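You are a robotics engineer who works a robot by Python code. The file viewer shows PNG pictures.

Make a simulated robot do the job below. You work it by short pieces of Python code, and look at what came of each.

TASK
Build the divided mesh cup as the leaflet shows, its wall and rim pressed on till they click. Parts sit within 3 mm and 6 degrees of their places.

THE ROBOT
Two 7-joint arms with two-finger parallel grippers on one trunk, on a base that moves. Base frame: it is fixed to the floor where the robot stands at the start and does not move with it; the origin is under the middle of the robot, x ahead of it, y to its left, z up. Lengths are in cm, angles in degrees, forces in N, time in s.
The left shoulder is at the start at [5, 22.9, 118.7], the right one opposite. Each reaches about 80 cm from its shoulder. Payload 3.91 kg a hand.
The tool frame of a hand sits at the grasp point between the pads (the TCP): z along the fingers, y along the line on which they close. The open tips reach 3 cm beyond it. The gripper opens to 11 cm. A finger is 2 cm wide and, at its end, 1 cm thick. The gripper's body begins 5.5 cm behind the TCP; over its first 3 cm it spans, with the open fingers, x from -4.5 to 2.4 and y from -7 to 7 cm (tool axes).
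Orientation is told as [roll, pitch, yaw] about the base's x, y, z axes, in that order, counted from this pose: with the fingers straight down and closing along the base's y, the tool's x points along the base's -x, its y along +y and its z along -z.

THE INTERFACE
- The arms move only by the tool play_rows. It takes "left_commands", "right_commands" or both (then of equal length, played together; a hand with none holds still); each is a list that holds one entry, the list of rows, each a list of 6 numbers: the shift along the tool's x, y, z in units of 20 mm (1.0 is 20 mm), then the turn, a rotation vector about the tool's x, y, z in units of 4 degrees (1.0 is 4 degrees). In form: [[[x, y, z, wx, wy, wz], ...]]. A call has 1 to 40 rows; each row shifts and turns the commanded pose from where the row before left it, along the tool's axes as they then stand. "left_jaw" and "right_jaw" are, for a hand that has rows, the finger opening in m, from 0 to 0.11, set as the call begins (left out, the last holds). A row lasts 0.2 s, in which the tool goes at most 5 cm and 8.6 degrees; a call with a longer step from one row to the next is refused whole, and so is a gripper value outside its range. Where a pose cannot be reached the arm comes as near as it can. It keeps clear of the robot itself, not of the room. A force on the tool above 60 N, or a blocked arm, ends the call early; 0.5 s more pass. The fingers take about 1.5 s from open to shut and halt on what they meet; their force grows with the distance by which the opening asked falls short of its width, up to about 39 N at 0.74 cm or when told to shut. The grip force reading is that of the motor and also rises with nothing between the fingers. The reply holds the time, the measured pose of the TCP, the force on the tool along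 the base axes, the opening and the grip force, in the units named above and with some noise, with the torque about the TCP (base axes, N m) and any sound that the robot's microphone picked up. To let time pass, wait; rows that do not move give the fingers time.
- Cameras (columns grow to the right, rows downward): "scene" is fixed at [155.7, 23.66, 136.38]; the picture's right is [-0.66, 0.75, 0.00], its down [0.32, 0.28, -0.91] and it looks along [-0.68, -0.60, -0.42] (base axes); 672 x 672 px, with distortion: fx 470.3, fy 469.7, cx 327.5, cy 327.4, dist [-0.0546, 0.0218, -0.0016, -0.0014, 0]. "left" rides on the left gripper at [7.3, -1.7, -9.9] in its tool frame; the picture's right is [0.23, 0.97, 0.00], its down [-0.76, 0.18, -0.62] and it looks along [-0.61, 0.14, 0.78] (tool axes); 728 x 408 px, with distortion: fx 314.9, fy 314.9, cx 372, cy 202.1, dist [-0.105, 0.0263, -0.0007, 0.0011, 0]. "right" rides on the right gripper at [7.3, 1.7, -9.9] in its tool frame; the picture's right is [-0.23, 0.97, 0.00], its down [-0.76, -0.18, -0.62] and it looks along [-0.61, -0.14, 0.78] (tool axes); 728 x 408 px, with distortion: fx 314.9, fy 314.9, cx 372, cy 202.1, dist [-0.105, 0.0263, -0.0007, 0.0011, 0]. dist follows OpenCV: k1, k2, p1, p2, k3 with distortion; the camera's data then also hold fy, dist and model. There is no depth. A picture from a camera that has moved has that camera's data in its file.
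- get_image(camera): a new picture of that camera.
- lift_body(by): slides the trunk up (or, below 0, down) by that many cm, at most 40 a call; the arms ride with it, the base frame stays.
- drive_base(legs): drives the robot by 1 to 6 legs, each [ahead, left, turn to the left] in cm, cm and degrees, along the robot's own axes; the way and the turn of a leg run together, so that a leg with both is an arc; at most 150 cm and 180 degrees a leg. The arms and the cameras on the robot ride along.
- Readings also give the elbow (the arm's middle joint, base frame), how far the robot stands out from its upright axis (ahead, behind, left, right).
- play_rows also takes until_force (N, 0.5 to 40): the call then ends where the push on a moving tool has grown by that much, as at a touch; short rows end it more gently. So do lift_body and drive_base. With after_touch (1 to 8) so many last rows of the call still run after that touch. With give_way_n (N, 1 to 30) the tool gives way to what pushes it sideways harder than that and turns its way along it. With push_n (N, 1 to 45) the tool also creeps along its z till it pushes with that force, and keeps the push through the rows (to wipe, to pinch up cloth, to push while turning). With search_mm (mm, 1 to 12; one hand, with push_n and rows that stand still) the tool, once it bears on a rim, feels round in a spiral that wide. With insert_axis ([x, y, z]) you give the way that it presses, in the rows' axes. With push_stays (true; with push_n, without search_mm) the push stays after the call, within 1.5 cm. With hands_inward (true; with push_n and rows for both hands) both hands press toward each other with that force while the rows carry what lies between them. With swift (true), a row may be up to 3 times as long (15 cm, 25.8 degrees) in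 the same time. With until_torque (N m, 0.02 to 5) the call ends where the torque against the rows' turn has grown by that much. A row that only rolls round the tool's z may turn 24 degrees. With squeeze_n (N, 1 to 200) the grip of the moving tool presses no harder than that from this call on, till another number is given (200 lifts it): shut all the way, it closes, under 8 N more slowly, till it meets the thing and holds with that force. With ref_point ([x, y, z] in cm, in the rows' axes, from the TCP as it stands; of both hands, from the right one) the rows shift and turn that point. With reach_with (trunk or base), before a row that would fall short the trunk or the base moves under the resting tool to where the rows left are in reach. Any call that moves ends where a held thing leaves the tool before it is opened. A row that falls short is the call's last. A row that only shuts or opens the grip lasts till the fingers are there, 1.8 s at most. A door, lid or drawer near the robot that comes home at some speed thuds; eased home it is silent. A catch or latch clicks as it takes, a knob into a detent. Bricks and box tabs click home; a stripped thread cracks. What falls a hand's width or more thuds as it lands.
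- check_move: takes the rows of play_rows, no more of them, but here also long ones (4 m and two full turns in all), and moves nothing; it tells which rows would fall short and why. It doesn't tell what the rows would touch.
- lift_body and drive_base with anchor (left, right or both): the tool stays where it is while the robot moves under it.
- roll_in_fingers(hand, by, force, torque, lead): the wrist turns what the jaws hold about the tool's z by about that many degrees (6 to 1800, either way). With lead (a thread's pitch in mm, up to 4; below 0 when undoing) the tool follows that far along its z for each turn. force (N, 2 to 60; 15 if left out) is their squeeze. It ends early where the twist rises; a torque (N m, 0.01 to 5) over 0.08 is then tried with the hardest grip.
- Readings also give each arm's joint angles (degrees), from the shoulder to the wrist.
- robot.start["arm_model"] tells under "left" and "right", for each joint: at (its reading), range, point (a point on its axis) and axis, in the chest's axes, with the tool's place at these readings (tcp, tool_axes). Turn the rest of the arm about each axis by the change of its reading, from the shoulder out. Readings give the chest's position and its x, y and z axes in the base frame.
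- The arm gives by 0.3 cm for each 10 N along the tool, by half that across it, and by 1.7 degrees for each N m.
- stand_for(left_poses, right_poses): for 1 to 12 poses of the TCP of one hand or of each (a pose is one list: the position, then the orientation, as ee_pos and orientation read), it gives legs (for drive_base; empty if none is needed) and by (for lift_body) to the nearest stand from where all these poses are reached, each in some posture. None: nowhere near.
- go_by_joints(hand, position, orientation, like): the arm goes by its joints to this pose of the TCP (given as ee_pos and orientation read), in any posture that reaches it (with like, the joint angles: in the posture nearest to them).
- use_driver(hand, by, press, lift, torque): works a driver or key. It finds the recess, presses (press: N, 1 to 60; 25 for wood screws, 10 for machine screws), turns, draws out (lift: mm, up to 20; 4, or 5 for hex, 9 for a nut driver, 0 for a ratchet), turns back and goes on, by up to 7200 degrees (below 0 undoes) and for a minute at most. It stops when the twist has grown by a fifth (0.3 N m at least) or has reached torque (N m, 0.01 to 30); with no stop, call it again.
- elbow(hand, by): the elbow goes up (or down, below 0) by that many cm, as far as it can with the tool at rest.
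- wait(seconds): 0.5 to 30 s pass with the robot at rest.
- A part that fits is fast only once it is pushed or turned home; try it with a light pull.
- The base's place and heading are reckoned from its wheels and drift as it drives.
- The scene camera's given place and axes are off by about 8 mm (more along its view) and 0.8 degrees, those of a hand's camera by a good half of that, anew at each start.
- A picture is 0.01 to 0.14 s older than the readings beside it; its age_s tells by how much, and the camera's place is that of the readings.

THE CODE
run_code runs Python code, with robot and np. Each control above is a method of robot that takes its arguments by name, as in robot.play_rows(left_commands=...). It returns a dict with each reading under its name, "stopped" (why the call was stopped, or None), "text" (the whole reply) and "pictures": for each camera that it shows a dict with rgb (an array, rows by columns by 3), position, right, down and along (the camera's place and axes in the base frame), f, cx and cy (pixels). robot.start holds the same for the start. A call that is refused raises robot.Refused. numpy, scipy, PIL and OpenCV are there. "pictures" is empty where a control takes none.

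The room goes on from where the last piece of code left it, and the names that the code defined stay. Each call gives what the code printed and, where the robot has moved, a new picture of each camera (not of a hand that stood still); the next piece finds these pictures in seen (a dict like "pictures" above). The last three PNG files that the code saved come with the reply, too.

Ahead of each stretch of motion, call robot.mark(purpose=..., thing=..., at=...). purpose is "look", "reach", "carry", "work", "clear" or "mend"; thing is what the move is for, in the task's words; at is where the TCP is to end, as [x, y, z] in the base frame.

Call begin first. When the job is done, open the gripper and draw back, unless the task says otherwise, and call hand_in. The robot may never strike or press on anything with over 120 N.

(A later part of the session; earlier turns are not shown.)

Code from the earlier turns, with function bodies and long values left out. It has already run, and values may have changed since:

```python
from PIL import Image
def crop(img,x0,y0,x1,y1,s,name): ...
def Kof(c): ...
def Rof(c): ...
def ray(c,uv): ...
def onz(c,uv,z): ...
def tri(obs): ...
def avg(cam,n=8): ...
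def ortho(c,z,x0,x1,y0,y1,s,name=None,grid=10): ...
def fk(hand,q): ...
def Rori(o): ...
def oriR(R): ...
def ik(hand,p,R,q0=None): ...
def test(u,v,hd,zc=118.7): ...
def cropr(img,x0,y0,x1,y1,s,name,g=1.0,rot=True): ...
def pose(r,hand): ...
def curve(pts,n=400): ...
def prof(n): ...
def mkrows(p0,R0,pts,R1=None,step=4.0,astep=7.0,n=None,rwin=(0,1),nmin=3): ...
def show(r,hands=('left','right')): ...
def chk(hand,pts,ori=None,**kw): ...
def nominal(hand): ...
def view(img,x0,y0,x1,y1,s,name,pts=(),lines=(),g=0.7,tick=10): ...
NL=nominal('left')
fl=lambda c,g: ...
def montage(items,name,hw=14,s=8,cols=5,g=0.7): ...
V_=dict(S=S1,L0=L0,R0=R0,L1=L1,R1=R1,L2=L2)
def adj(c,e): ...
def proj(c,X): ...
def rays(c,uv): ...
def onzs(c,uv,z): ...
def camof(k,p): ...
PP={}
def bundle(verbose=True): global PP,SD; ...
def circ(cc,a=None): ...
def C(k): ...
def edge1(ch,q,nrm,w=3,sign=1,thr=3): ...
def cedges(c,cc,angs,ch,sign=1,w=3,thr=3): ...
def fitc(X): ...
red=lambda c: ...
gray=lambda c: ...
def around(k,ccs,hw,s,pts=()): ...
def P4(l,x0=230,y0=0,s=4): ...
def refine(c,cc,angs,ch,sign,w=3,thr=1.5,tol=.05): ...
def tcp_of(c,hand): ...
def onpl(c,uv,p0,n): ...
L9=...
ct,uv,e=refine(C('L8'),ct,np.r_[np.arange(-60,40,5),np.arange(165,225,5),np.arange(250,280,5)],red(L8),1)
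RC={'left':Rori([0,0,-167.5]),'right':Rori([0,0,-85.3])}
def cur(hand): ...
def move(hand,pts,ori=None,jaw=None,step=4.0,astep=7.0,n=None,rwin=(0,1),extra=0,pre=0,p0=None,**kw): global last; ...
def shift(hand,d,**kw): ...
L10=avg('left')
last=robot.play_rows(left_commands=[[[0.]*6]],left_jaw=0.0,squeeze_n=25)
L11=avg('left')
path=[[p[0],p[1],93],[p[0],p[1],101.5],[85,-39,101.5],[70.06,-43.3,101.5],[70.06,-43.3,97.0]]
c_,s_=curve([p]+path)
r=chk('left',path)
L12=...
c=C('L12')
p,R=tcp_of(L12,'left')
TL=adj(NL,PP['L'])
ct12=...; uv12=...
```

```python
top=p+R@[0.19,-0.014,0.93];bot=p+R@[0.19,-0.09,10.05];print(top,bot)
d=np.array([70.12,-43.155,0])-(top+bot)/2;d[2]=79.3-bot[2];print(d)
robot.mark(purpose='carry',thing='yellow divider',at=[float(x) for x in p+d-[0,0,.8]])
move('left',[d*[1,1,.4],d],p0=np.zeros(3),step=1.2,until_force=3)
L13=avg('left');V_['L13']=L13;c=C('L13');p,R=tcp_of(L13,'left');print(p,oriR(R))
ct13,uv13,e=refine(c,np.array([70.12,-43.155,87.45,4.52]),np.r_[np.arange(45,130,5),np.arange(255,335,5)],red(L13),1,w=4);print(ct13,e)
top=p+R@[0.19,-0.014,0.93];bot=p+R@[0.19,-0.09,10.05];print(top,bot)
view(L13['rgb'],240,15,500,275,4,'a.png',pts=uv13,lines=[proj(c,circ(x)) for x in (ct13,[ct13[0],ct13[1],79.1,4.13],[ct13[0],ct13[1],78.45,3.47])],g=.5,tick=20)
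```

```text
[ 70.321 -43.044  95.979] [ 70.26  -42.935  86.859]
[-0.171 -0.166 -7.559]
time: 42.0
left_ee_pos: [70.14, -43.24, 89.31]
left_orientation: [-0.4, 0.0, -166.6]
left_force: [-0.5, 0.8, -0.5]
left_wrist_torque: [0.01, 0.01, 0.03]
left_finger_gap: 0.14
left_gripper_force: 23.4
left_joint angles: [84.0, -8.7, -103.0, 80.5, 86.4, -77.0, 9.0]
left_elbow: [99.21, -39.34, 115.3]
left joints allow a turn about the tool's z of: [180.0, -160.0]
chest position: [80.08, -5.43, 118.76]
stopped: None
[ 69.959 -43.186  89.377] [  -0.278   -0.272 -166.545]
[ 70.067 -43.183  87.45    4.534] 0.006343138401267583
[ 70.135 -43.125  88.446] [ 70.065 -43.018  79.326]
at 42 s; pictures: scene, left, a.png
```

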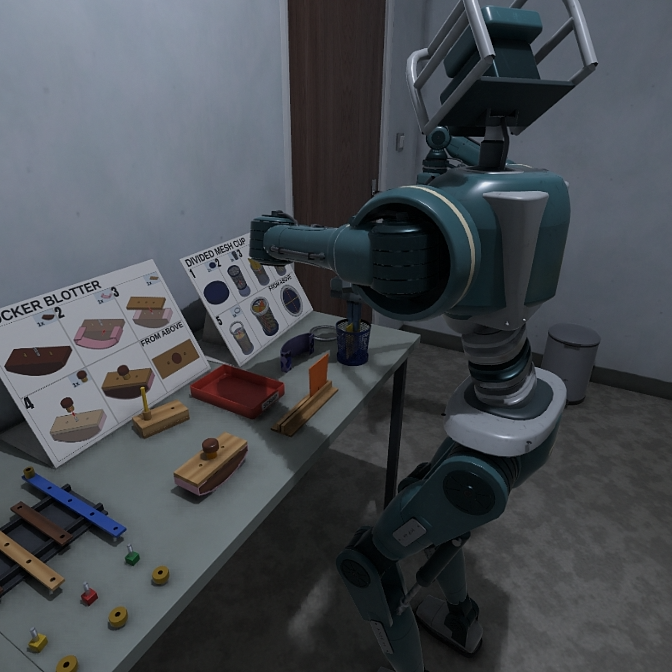

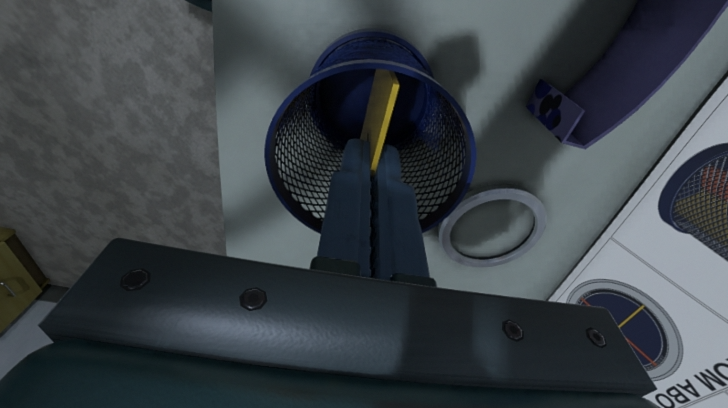

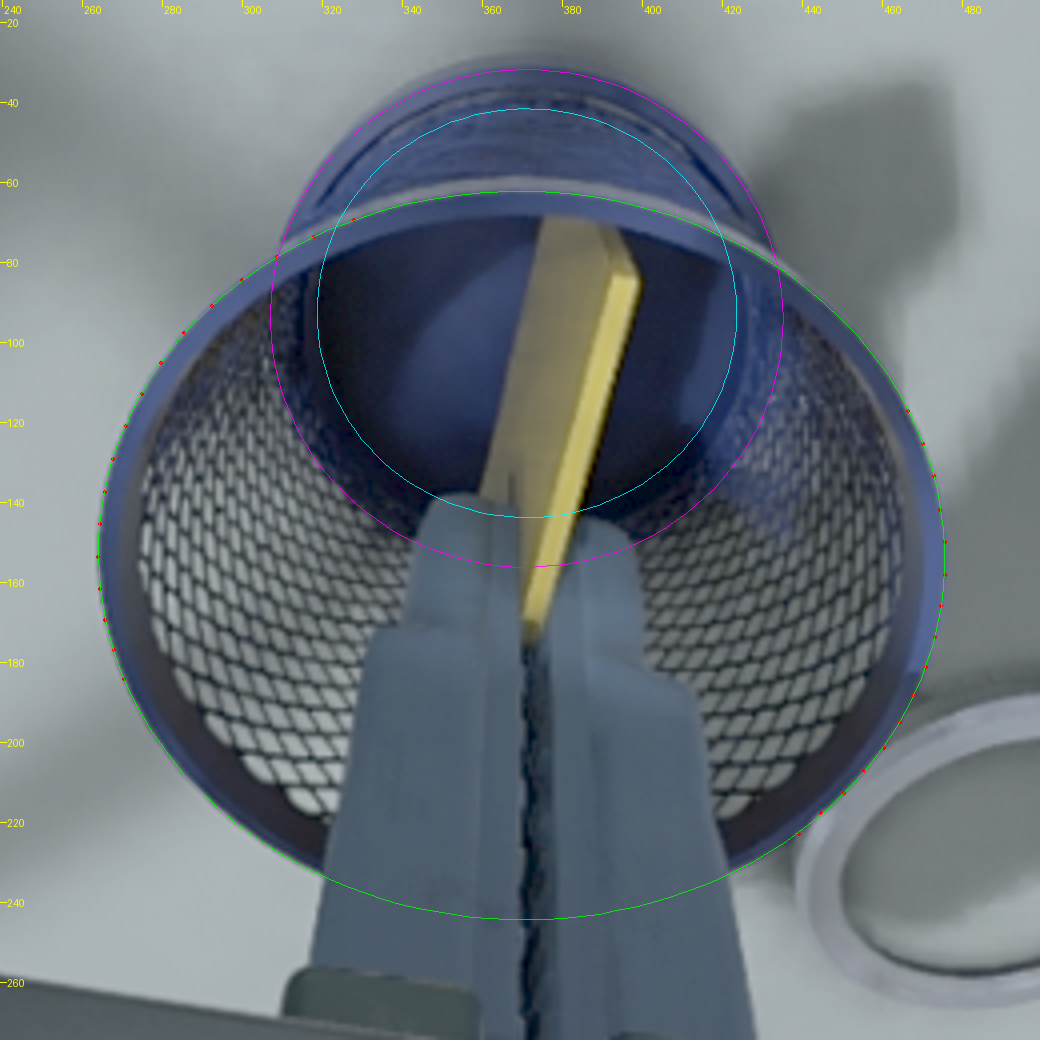

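```python
shift('left',[-0.02,-0.06,-1.4],ori=[0.5,0.1,-166.8],step=0.2,until_force=3)
L14=avg('left');V_['L14']=L14;c=C('L14');p,R=tcp_of(L14,'left');print(p,oriR(R))
ct14,uv14,e=refine(c,ct13,np.r_[np.arange(45,130,5),np.arange(255,335,5)],red(L14),1,w=4);print(ct14,e)
top=p+R@[0.19,-0.014,0.93];bot=p+R@[0.19,-0.09,10.05];print(top,bot)
view(L14['rgb'],240,15,500,275,4,'a.png',pts=uv14,lines=[proj(c,circ(x)) for x in (ct14,[ct14[0],ct14[1],79.1,4.13],[ct14[0],ct14[1],78.45,3.47])],g=.5,tick=20)
```

```text
time: 44.5
left_ee_pos: [69.91, -43.46, 88.2]
left_orientation: [0.2, 0.0, -166.5]
left_force: [-0.4, 0.1, 1.4]
left_wrist_torque: [-0.03, 0.02, -0.03]
left_finger_gap: 0.14
left_gripper_force: 24.2
left_joint angles: [82.9, -9.3, -103.9, 79.4, 85.2, -76.3, 9.0]
left_elbow: [98.84, -38.89, 114.65]
left joints allow a turn about the tool's z of: [180.0, -160.0]
chest position: [80.08, -5.43, 118.76]
stopped in row 9 (left hand): the force on the tool changed by as much as was asked; the commanded pose now lies on the row's line, as far along as the tool got
stopped: stopped in row 9 (left hand): the force on the tool changed by as much as was asked; the commanded pose now lies on the row's line, as far along as the tool got
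[ 69.895 -43.351  88.274] [   0.208    0.019 -166.59 ]
[ 70.115 -43.256  87.45    4.531] 0.005099834314083568
[ 70.077 -43.296  87.344] [ 70.07  -43.254  78.224]
at 45 s; pictures: scene, left, a.png
```

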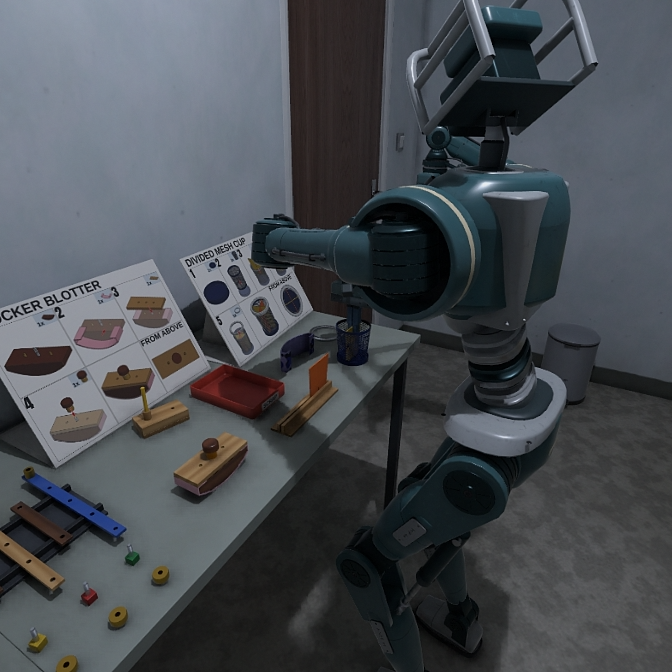

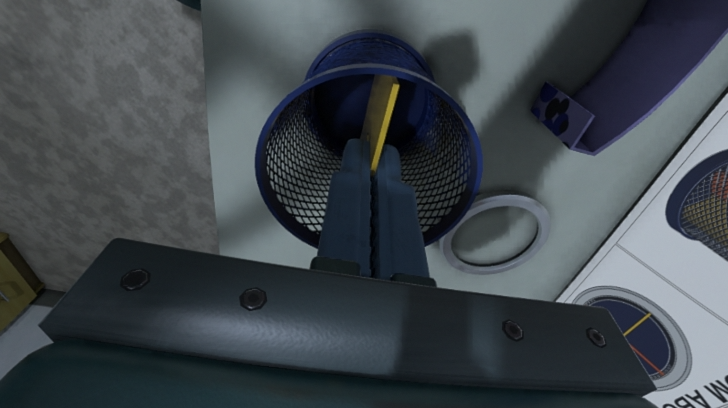

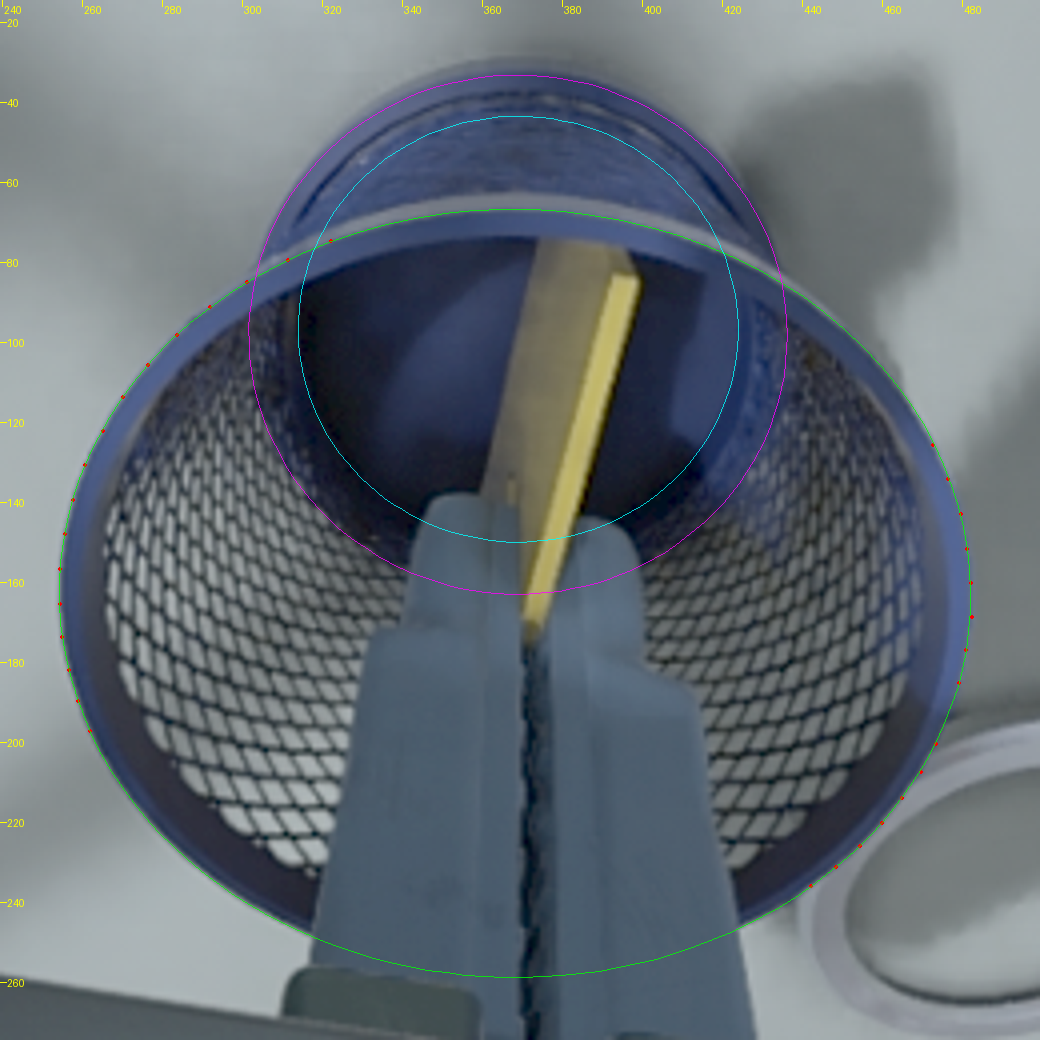

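```python
RC['left']=Rori([0.42,0.08,-166.8])
robot.mark(purpose='clear',thing='yellow divider',at=[69.9,-43.4,92.3])
shift('left',[0,0,4.0],jaw=0.026,pre=4,step=1.8)
L15=avg('left');V_['L15']=L15;c=C('L15');p,R=tcp_of(L15,'left');print(p,oriR(R))
ct15,uv15,e=refine(c,ct14,np.r_[np.arange(45,130,5),np.arange(255,335,5)],red(L15),1,w=4);print(ct15,e)
view(L15['rgb'],260,10,480,230,5,'a.png',pts=uv15,lines=[proj(c,circ(x)) for x in (ct15,[ct15[0],ct15[1],78.25,3.47])],g=.5,tick=10)
```

```text
time: 46.7
left_ee_pos: [70.24, -43.41, 92.36]
left_orientation: [0.2, -0.1, -166.5]
left_force: [-0.1, 0.1, -0.8]
left_wrist_torque: [0.0, 0.02, 0.01]
left_finger_gap: 2.62
left_gripper_force: 0.0
left_joint angles: [86.6, -7.8, -100.0, 82.5, 87.7, -80.2, 9.7]
left_elbow: [99.43, -39.49, 116.55]
left joints allow a turn about the tool's z of: [180.0, -160.0]
chest position: [80.08, -5.42, 118.76]
stopped: None
[ 70.028 -43.323  92.339] [   0.246   -0.016 -166.634]
[ 70.024 -43.219  87.45    4.501] 0.005888478940860389
at 47 s; pictures: scene, left, a.png
```

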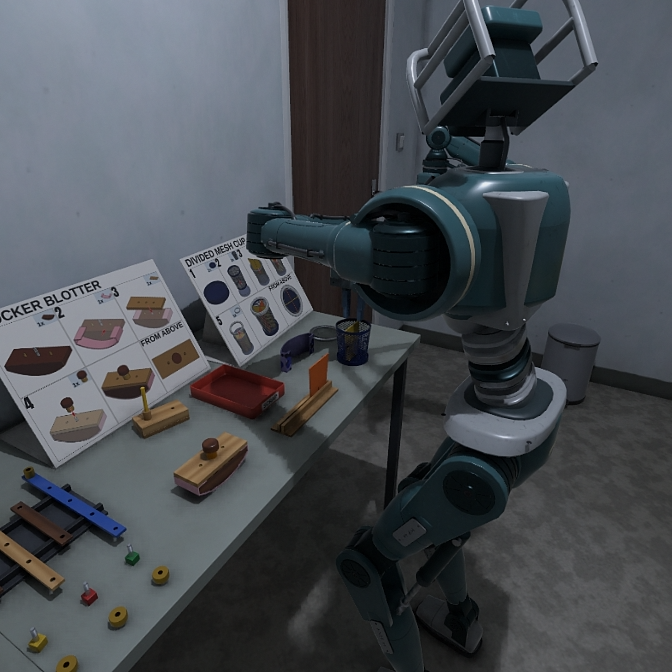

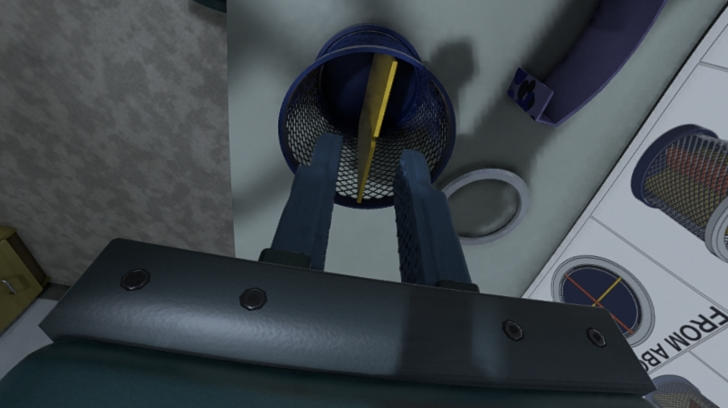

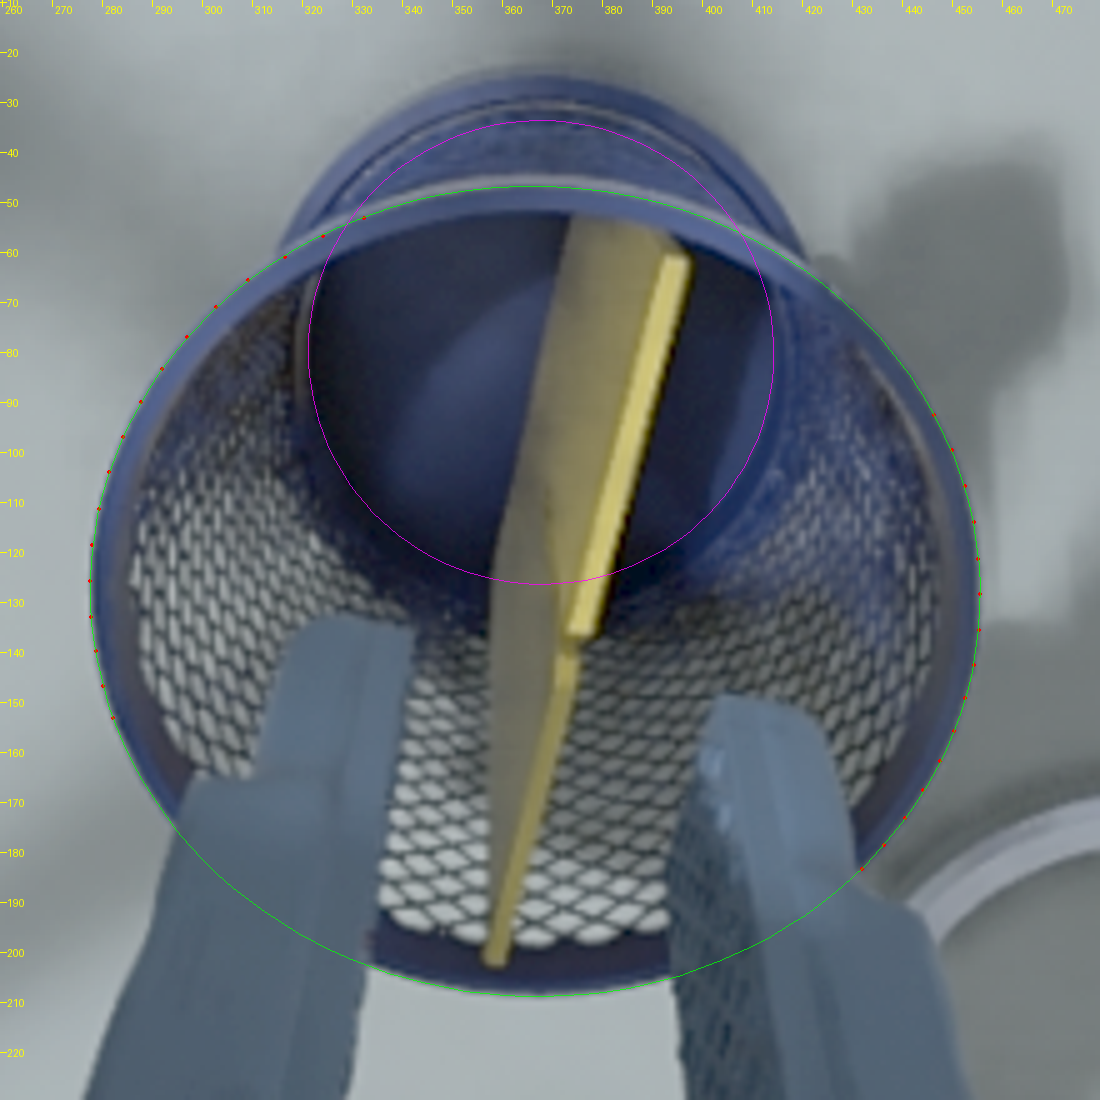

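```python
X=onzs(c,[(392.7,59.8),(397.8,61.1),(356,202.5),(360.3,203.3),(373.5,136.5),(378.7,137.5),(371.3,140.6),(375.5,141.2)],87.3)[0];print(X)
Uy=(X[0]+X[1]-X[2]-X[3]);Uy/=np.linalg.norm(Uy);Ny=np.array([-Uy[1],Uy[0],0]);print(np.degrees(np.arctan2(Uy[1],Uy[0])))
print(np.c_[(X-ct15[:3])@Uy,(X-ct15[:3])@Ny])
Xb=onzs(c,[(373.7,53),(358,123)],78.25)[0];print(np.c_[(Xb-ct15[:3])@Uy,(Xb-ct15[:3])@Ny])
a=view(L15['rgb'],350,95,395,160,12,None,g=.6,tick=5);b=view(L10['rgb'],350,130,395,195,12,None,g=.6,tick=5)
Image.fromarray(np.hstack([a,b])).save('a.png')
R15=avg('right');S15=avg('scene')
a=view(R15['rgb'],560,0,728,120,4,None,g=.5);b=view(S15['rgb'],325,305,385,365,8,None,g=.5)
Image.fromarray(np.hstack([a,b])).save('b.png')
```

```text
[[ 74.067 -42.559  87.3  ]
 [ 74.118 -42.788  87.3  ]
 [ 66.015 -44.441  87.3  ]
 [ 66.071 -44.696  87.3  ]
 [ 70.319 -43.467  87.3  ]
 [ 70.385 -43.731  87.3  ]
 [ 70.061 -43.469  87.3  ]
 [ 70.125 -43.678  87.3  ]]
13.247542326583268
[[ 4.087 -0.284]
 [ 4.084 -0.519]
 [-4.182 -0.271]
 [-4.186 -0.532]
 [ 0.231 -0.309]
 [ 0.235 -0.581]
 [-0.02  -0.252]
 [-0.006 -0.47 ]]
[[ 2.228  0.063]
 [-3.276  0.075]]
at 47 s; pictures: a.png, b.png
```

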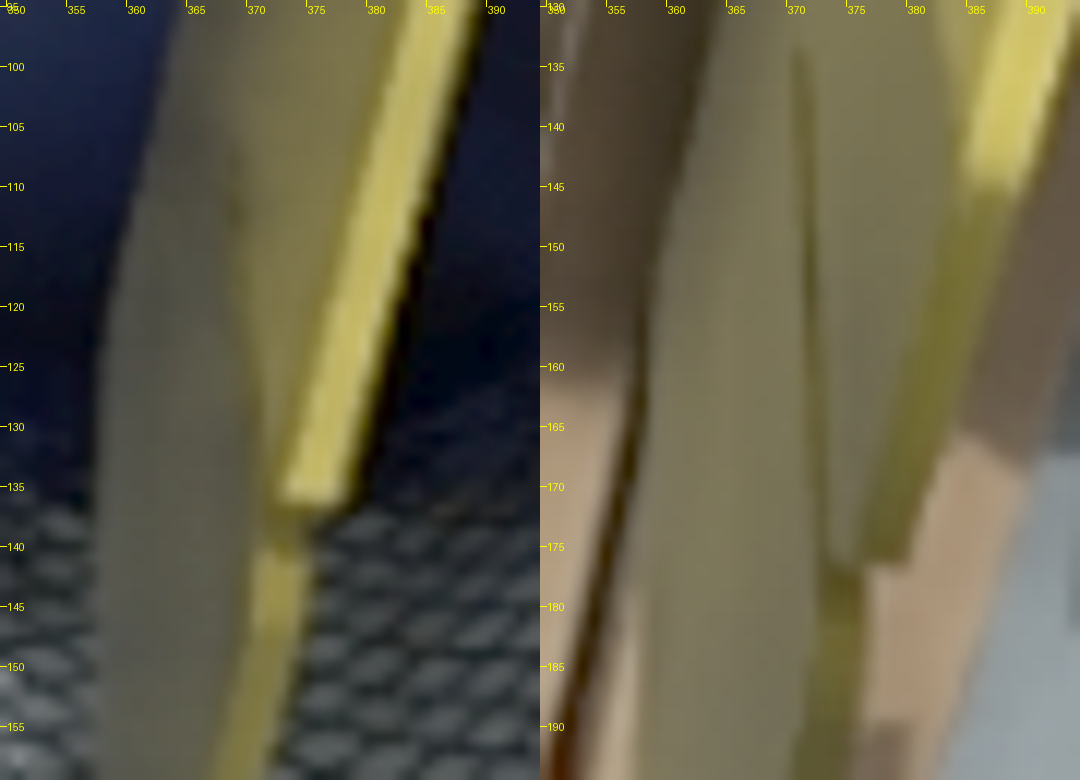

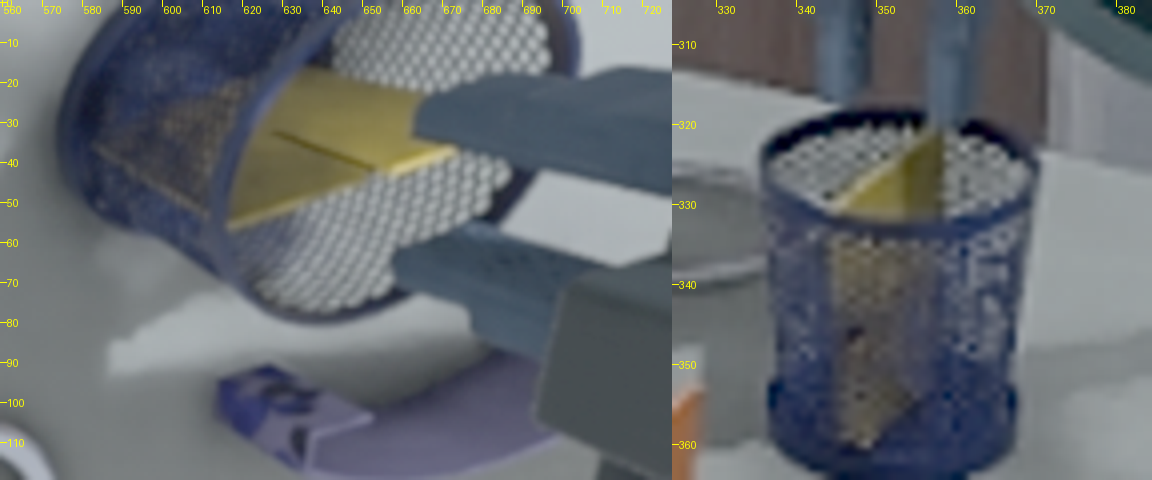

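```python
robot.mark(purpose='reach',thing='orange divider',at=[88.09,-37.32,88.45])
move('left',[[78,-40.6,95.5],[88.09,-37.32,95.5],[88.09,-37.32,91.5],[88.09,-37.32,88.45]],[0.2,0.1,-166.8],step=2.8)
L16=avg('left');V_['L16']=L16;c=C('L16');p,R=tcp_of(L16,'left');print(p,oriR(R))
view(L16['rgb'],290,0,460,260,4.5,'a.png',tick=10,lines=[proj(c,[[84.94,-38.06,80.06],[94.655,-35.785,80.06]]),proj(TL,[[5,0,8.4],[-3,0,8.4]])])
```

```text
time: 49.3
left_ee_pos: [87.96, -37.28, 88.21]
left_orientation: [0.2, -0.1, -166.5]
left_force: [-0.7, 0.3, 0.3]
left_wrist_torque: [0.04, 0.02, -0.01]
left_finger_gap: 2.62
left_gripper_force: 0.1
left_joint angles: [84.8, 24.7, -108.1, 118.9, 75.5, -74.8, 15.7]
left_elbow: [116.7, -36.49, 115.64]
left joints allow a turn about the tool's z of: [190.0, -160.0]
chest position: [79.96, -5.32, 118.79]
stopped: None
[ 87.851 -37.128  88.259] [   0.105    0.033 -166.632]
at 49 s; pictures: scene, left, a.png
```

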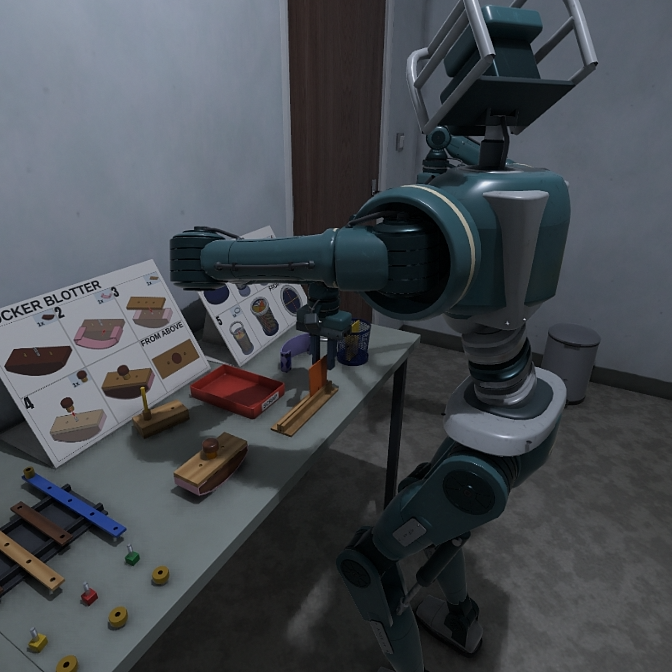

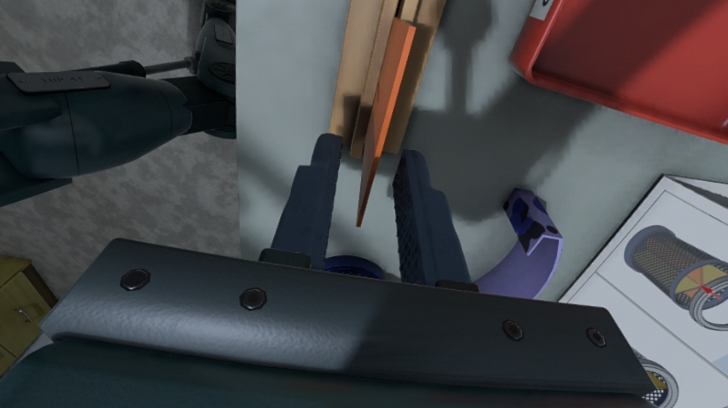

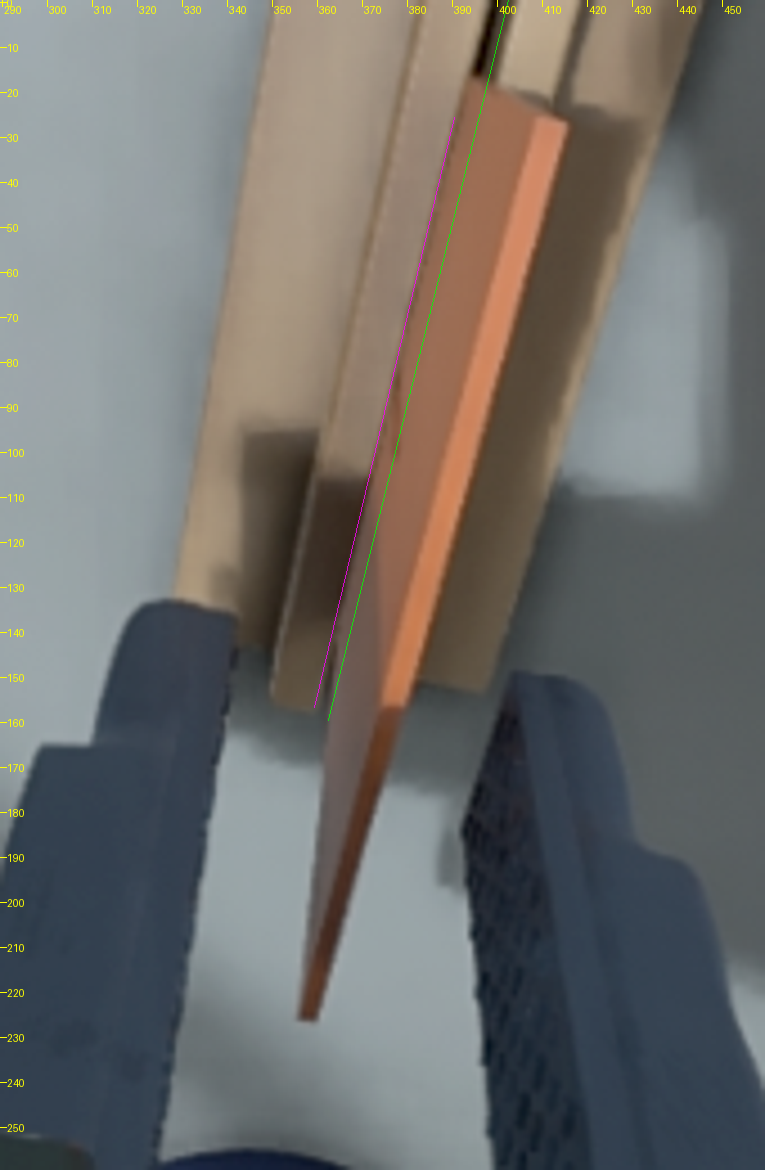

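```python
for zt_ in (0.6,0.75,0.9):
    X=onzs(TL,[(408.3,24.7),(415.8,26.7),(355.6,226),(360,226.5)],zt_)[0];print(X.T, (X[0,0]+X[1,0]-X[2,0]-X[3,0])/2,X[:,0].mean())
    X=onzs(TL,[(400.8,83.8),(407.3,85.3),(354,250.7),(358.3,251.3)],zt_+.25)[0];print('  yellow',(X[0,0]+X[1,0]-X[2,0]-X[3,0])/2,X[:,0].mean())
print('groove',onzs(TL,[(398,1),(404,1),(394.6,15),(400.3,16)],8.25)[0])
last=robot.play_rows(left_commands=[[[0,0.05,0,0,0,0],[0,0.04,0,0,0,0]]+[[0.]*6]*4],left_jaw=0.0,squeeze_n=30);show(last,('left',))
L17=avg('left');V_['L17']=L17;p,R=tcp_of(L17,'left');print(p,oriR(R))
view(L17['rgb'],330,0,440,200,6,'a.png',tick=10,lines=[proj(TL,[[6,0,8.25],[-3,0,8.25]])])
```

```text
[[ 6.162  6.161 -1.957 -1.943]
 [-0.157  0.072 -0.131  0.063]
 [ 0.6    0.6    0.6    0.6  ]] 8.111922526645344 2.105897009321947
  yellow 8.15041021868668 0.28336076729632786
[[ 6.145  6.144 -2.094 -2.08 ]
 [-0.137  0.096 -0.111  0.086]
 [ 0.75   0.75   0.75   0.75 ]] 8.231660564388726 2.0285092952964248
  yellow 8.267827746123276 0.18157511045050878
[[ 6.127  6.126 -2.232 -2.218]
 [-0.117  0.119 -0.091  0.109]
 [ 0.9    0.9    0.9    0.9  ]] 8.351398602132107 1.9511215812709035
  yellow 8.385245273559871 0.07978945360468925
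groove [[6.198 0.066 8.25 ]
 [6.266 0.354 8.25 ]
 [5.547 0.067 8.25 ]
 [5.568 0.358 8.25 ]]
time: 50.6
left_ee_pos: [87.98, -37.59, 88.44]
left_orientation: [0.1, -0.1, -166.5]
left_force: [-0.8, 1.1, 0.4]
left_mean force: [-0.1, -0.03, 0.14]
left_wrist_torque: [0.04, 0.0, 0.0]
left_finger_gap: 0.08
left_gripper_force: 29.9
left_joint angles: [85.0, 24.8, -107.9, 118.5, 75.9, -74.9, 15.1]
left_elbow: [116.74, -36.35, 115.76]
left joints allow a turn about the tool's z of: [190.0, -160.0]
chest position: [79.97, -5.32, 118.79]
stopped: None
[ 87.952 -37.493  88.28 ] [   0.049   -0.065 -166.631]
at 51 s; pictures: scene, left, a.png
```

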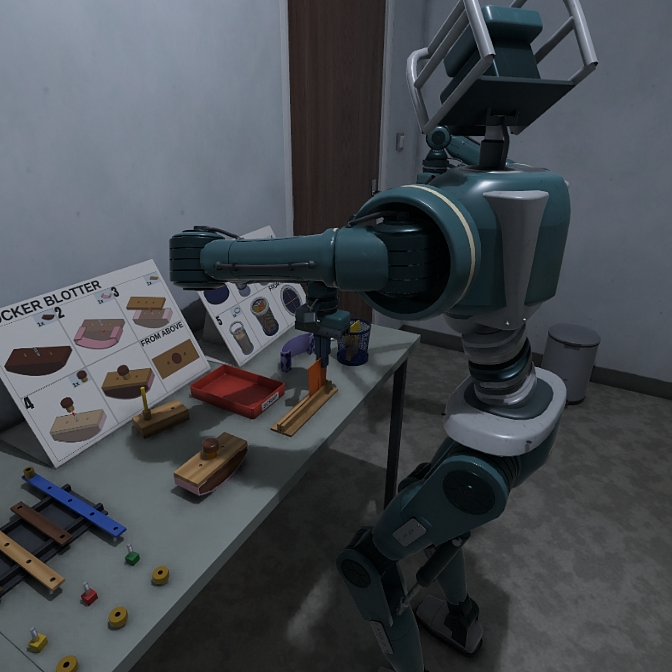

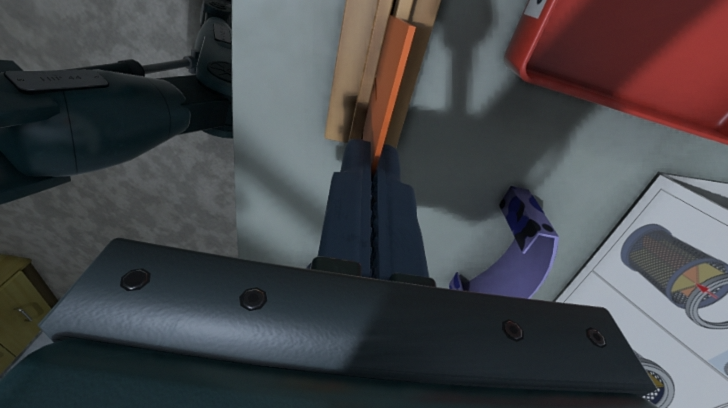

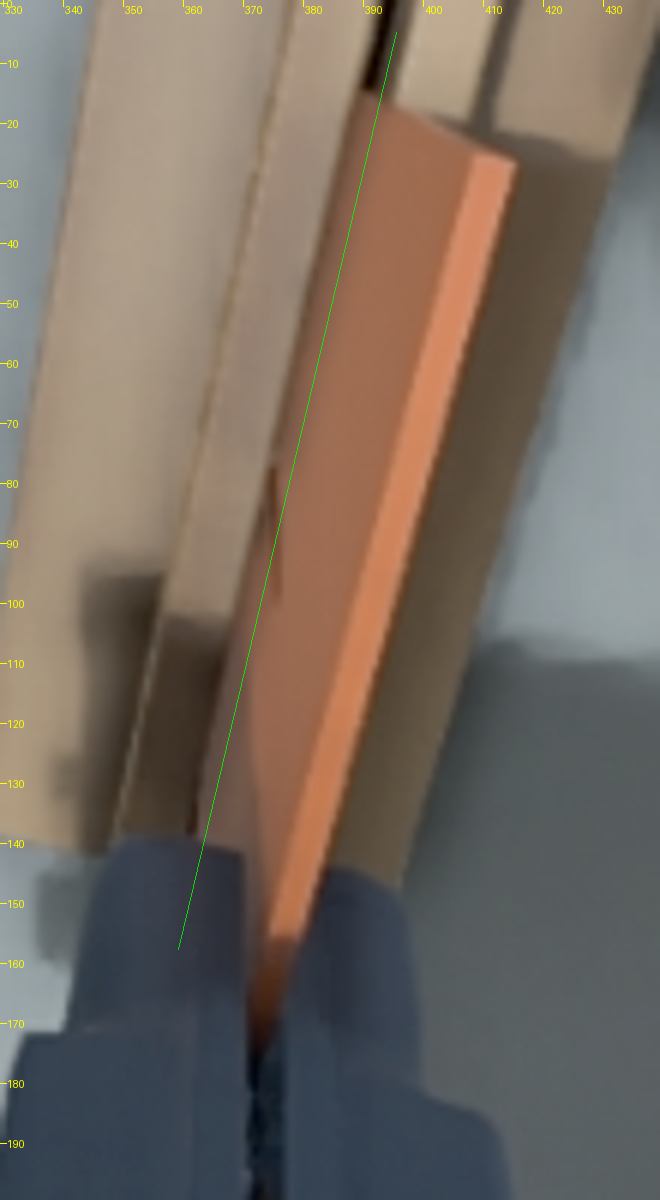

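```python
RC['left']=Rori([0.2,0.1,-166.7])
path=[[p[0],p[1],93],[p[0],p[1],101.5],[78,-42,101.5],[70.56,-45.61,101.3],[70.56,-45.61,98.7]]
r=chk('left',path,[0,0,-76.75],rwin=(0.25,0.95),step=3.0)
if 'every row' in r['text']:
    robot.mark(purpose='carry',thing='orange divider',at=[70.56,-45.61,98.7])
    move('left',path,[0.2,0,-76.75],rwin=(0.25,0.95),step=3.0,astep=8)
    L18=avg('left');S18=avg('scene');R18=avg('right');V_['L18']=L18;V_['R18']=R18;p,R=tcp_of(L18,'left');print(p,oriR(R))
    view(L18['rgb'],290,0,460,160,7,'a.png',tick=10,g=.55)
    a=view(R18['rgb'],560,0,728,120,4,None,g=.5);b=view(S18['rgb'],320,285,385,365,6,None,g=.5)
    Image.fromarray(np.hstack([a,b])).save('b.png')
```

```text
23 every row is in reach
time: 55.0
left_ee_pos: [70.46, -45.85, 98.82]
left_orientation: [0.3, 0.1, -76.9]
left_force: [0.3, -0.1, 0.5]
left_wrist_torque: [-0.01, 0.03, 0.0]
left_finger_gap: 0.08
left_gripper_force: 30.2
left_joint angles: [96.2, -7.9, -98.6, 78.9, 98.0, -82.2, 94.3]
left_elbow: [99.67, -39.38, 121.57]
left joints allow a turn about the tool's z of: [260.0, -80.0]
chest position: [80.1, -5.5, 118.68]
stopped: None
[ 70.305 -45.665  98.765] [  0.334   0.042 -76.902]
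at 55 s; pictures: scene, left, a.png, b.png
```

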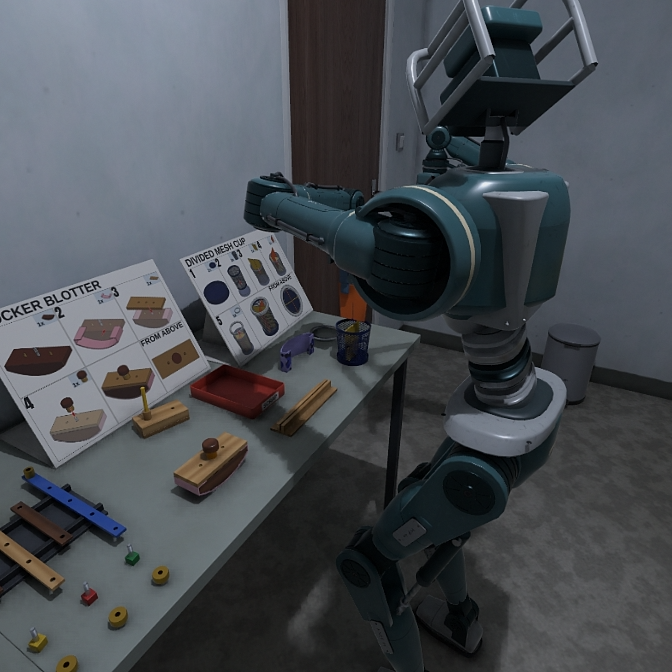

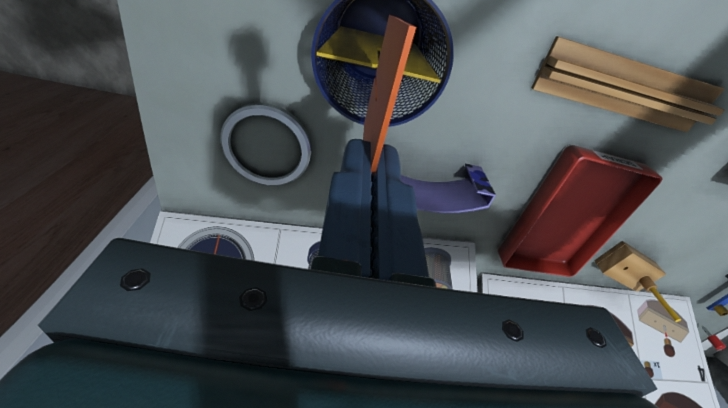

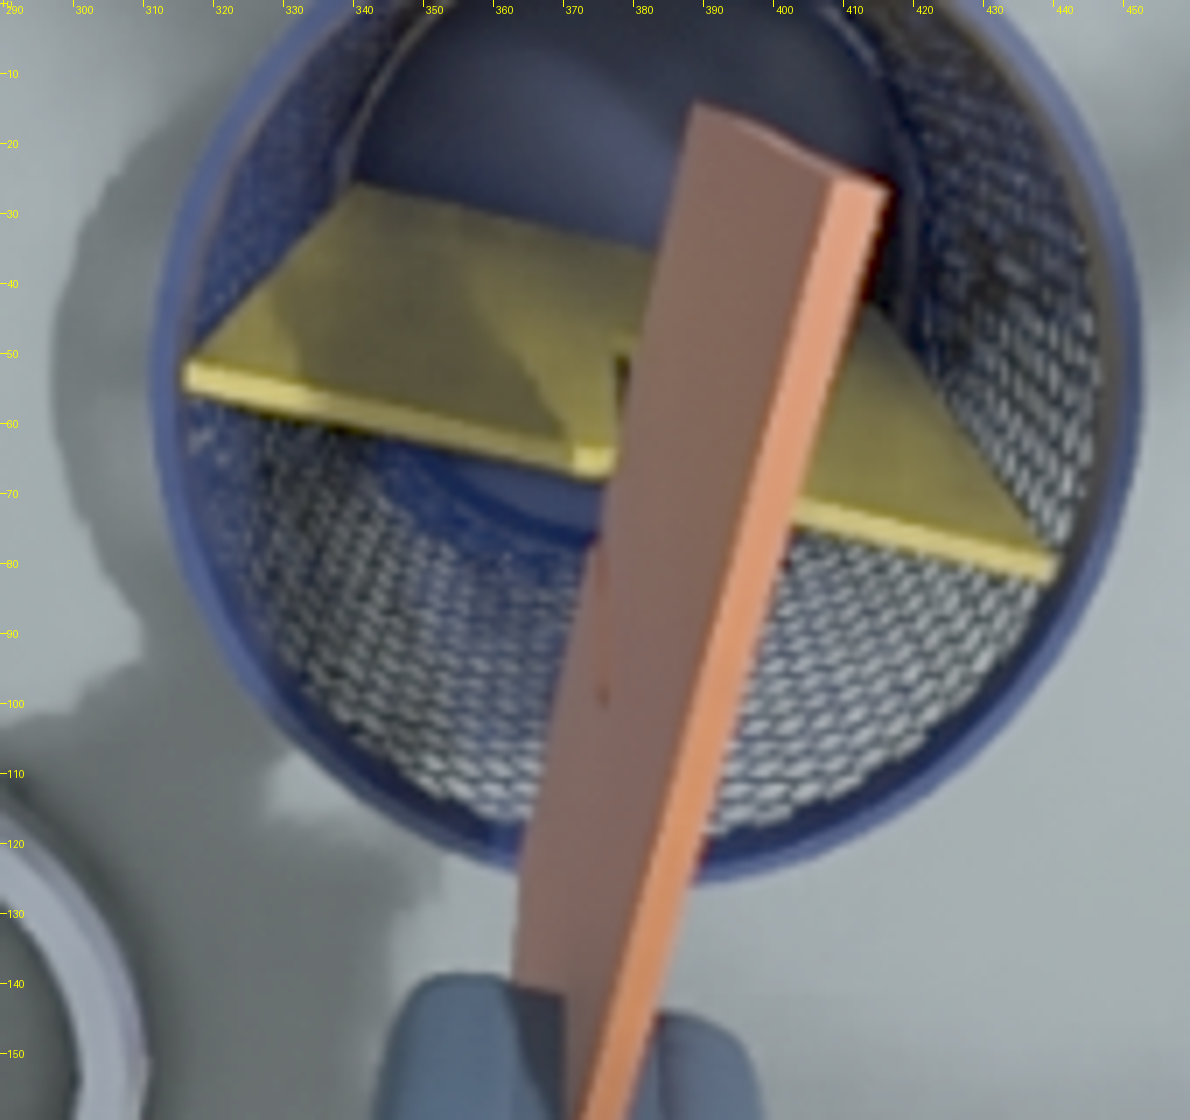

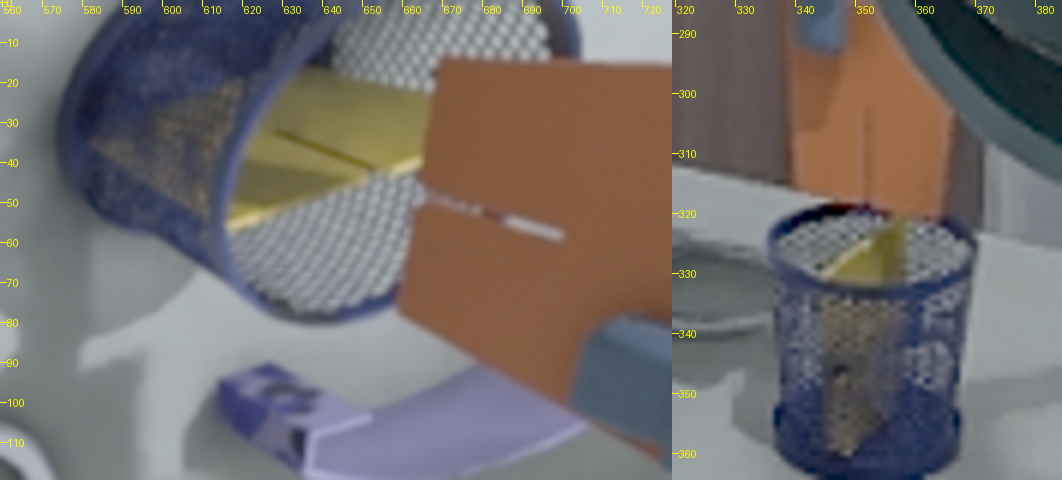

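```python
c=C('L18');cr=C('R18')
zo=p[2]-9.87
for zy in (87.2,87.3,87.4):
    Y=onzs(c,[(316.2,51),(315.5,54.5),(440.5,79),(439.5,82.5)],zy)[0];Yt=(Y-p)@R;print(zy,'yellow top in tool',Yt.mean(0),'len',np.linalg.norm(Y[:2].mean(0)-Y[2:].mean(0)),'dx',Yt[2:,0].mean()-Yt[:2,0].mean(),Y.mean(0))
Yb=onzs(c,[(340,25.3),(414,43)],78.25)[0];print('yellow bottom',(Yb-p)@R)
print('yellow slot left edge',(onzs(c,[(377,65)],87.3)[0]-p)@R, (onzs(c,[(377.3,48)],82.75)[0]-p)@R)
O=onzs(TL,[(388.6,14.2),(364.5,115),(375.5,68),(374,77)],9.87)[0];print('orange bottom -y face',O)
print('orange top',onzs(TL,[(408.5,24.5),(416.3,26.5)],.78)[0])
print('R: yellow slot',(onzs(cr,[(654,42.5),(616,56)],87.3)[0]-p)@R,' orange',(onzs(cr,[(663.5,47.5),(669,13.7),(658,77)],zo)[0]-p)@R)
ct18,uv18,e=refine(c,ct15,np.r_[np.arange(-60,30,5),np.arange(170,260,5)],red(L18),1,w=4);print(ct18,e,(ct18[:3]-p)@R)
```

```text
87.2 yellow top in tool [ 2.056  0.197 11.568] len 8.28752509161448 dx 0.040539972203632146 [ 70.095 -43.594  87.2  ]
87.3 yellow top in tool [ 2.081  0.189 11.468] len 8.248290879441795 dx 0.04034805074899461 [ 70.081 -43.572  87.3  ]
87.4 yellow top in tool [ 2.106  0.181 11.367] len 8.209056667269126 dx 0.040156129294361964 [ 70.066 -43.549  87.4  ]
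yellow bottom [[ 2.493 -3.23  20.498]
 [ 2.507  3.424 20.537]]
yellow slot left edge [[ 2.141  0.009 11.467]] [[ 2.254  0.068 16.017]]
orange bottom -y face [[ 5.348 -0.12   9.87 ]
 [-0.72  -0.169  9.87 ]
 [ 2.346 -0.154  9.87 ]
 [ 1.804 -0.12   9.87 ]]
orange top [[ 6.148 -0.128  0.78 ]
 [ 6.149  0.113  0.78 ]]
R: yellow slot [[ 2.152  0.041 11.467]
 [ 2.07  -3.978 11.443]]  orange [[ 2.03  -0.083  9.871]
 [ 5.321 -0.101  9.874]
 [-1.166 -0.162  9.868]]
[ 70.064 -43.187  87.45    4.498] 0.006413036455259203 [ 2.46   0.261 11.318]
at 55 s; pictures: none, as the robot has not moved
```

```python
d=R@[0.0,0.24,0];d[2]=-1.25
robot.mark(purpose='carry',thing='orange divider',at=[70.5,-45.2,88.1])
shift('left',d,ori=[-0.05,0,-76.75],step=0.5)
L19=avg('left');R19=avg('right');V_['L19']=L19;V_['R19']=R19;p,R=tcp_of(L19,'left');print(p,oriR(R))
c=C('L19');cr=C('R19')
ct19,uv19,e=refine(c,ct18,np.r_[np.arange(-60,30,5),np.arange(170,260,5)],red(L19),1,w=4);print(ct19,e,(ct19[:3]-p)@R)
Ys=np.array([70.081,-43.572,87.3])+np.r_[ct19[:2]-ct18[:2],0];print('yellow slot in tool',(Ys-p)@R)
view(L19['rgb'],300,10,450,130,8,'a.png',tick=10,g=.55,pts=proj(c,Ys))
view(R19['rgb'],600,0,720,90,8,'b.png',g=.5)
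```

```text
time: 56.1
left_ee_pos: [70.88, -45.5, 97.46]
left_orientation: [-0.2, -0.1, -76.9]
left_force: [0.0, 0.5, -0.5]
left_wrist_torque: [-0.02, -0.05, 0.0]
left_finger_gap: 0.08
left_gripper_force: 30.8
left_joint angles: [95.0, -7.1, -99.6, 80.4, 96.5, -80.7, 95.0]
left_elbow: [99.92, -39.19, 121.19]
left joints allow a turn about the tool's z of: [260.0, -80.0]
chest position: [80.09, -5.49, 118.68]
stopped: None
[ 70.718 -45.535  97.523] [ -0.077  -0.12  -77.02 ]
[ 70.15  -43.239  87.45    4.507] 0.00722212339133284 [ 2.385 -0.024 10.068]
yellow slot in tool [ 2.006 -0.094 10.219]
at 56 s; pictures: scene, left, a.png, b.png
```

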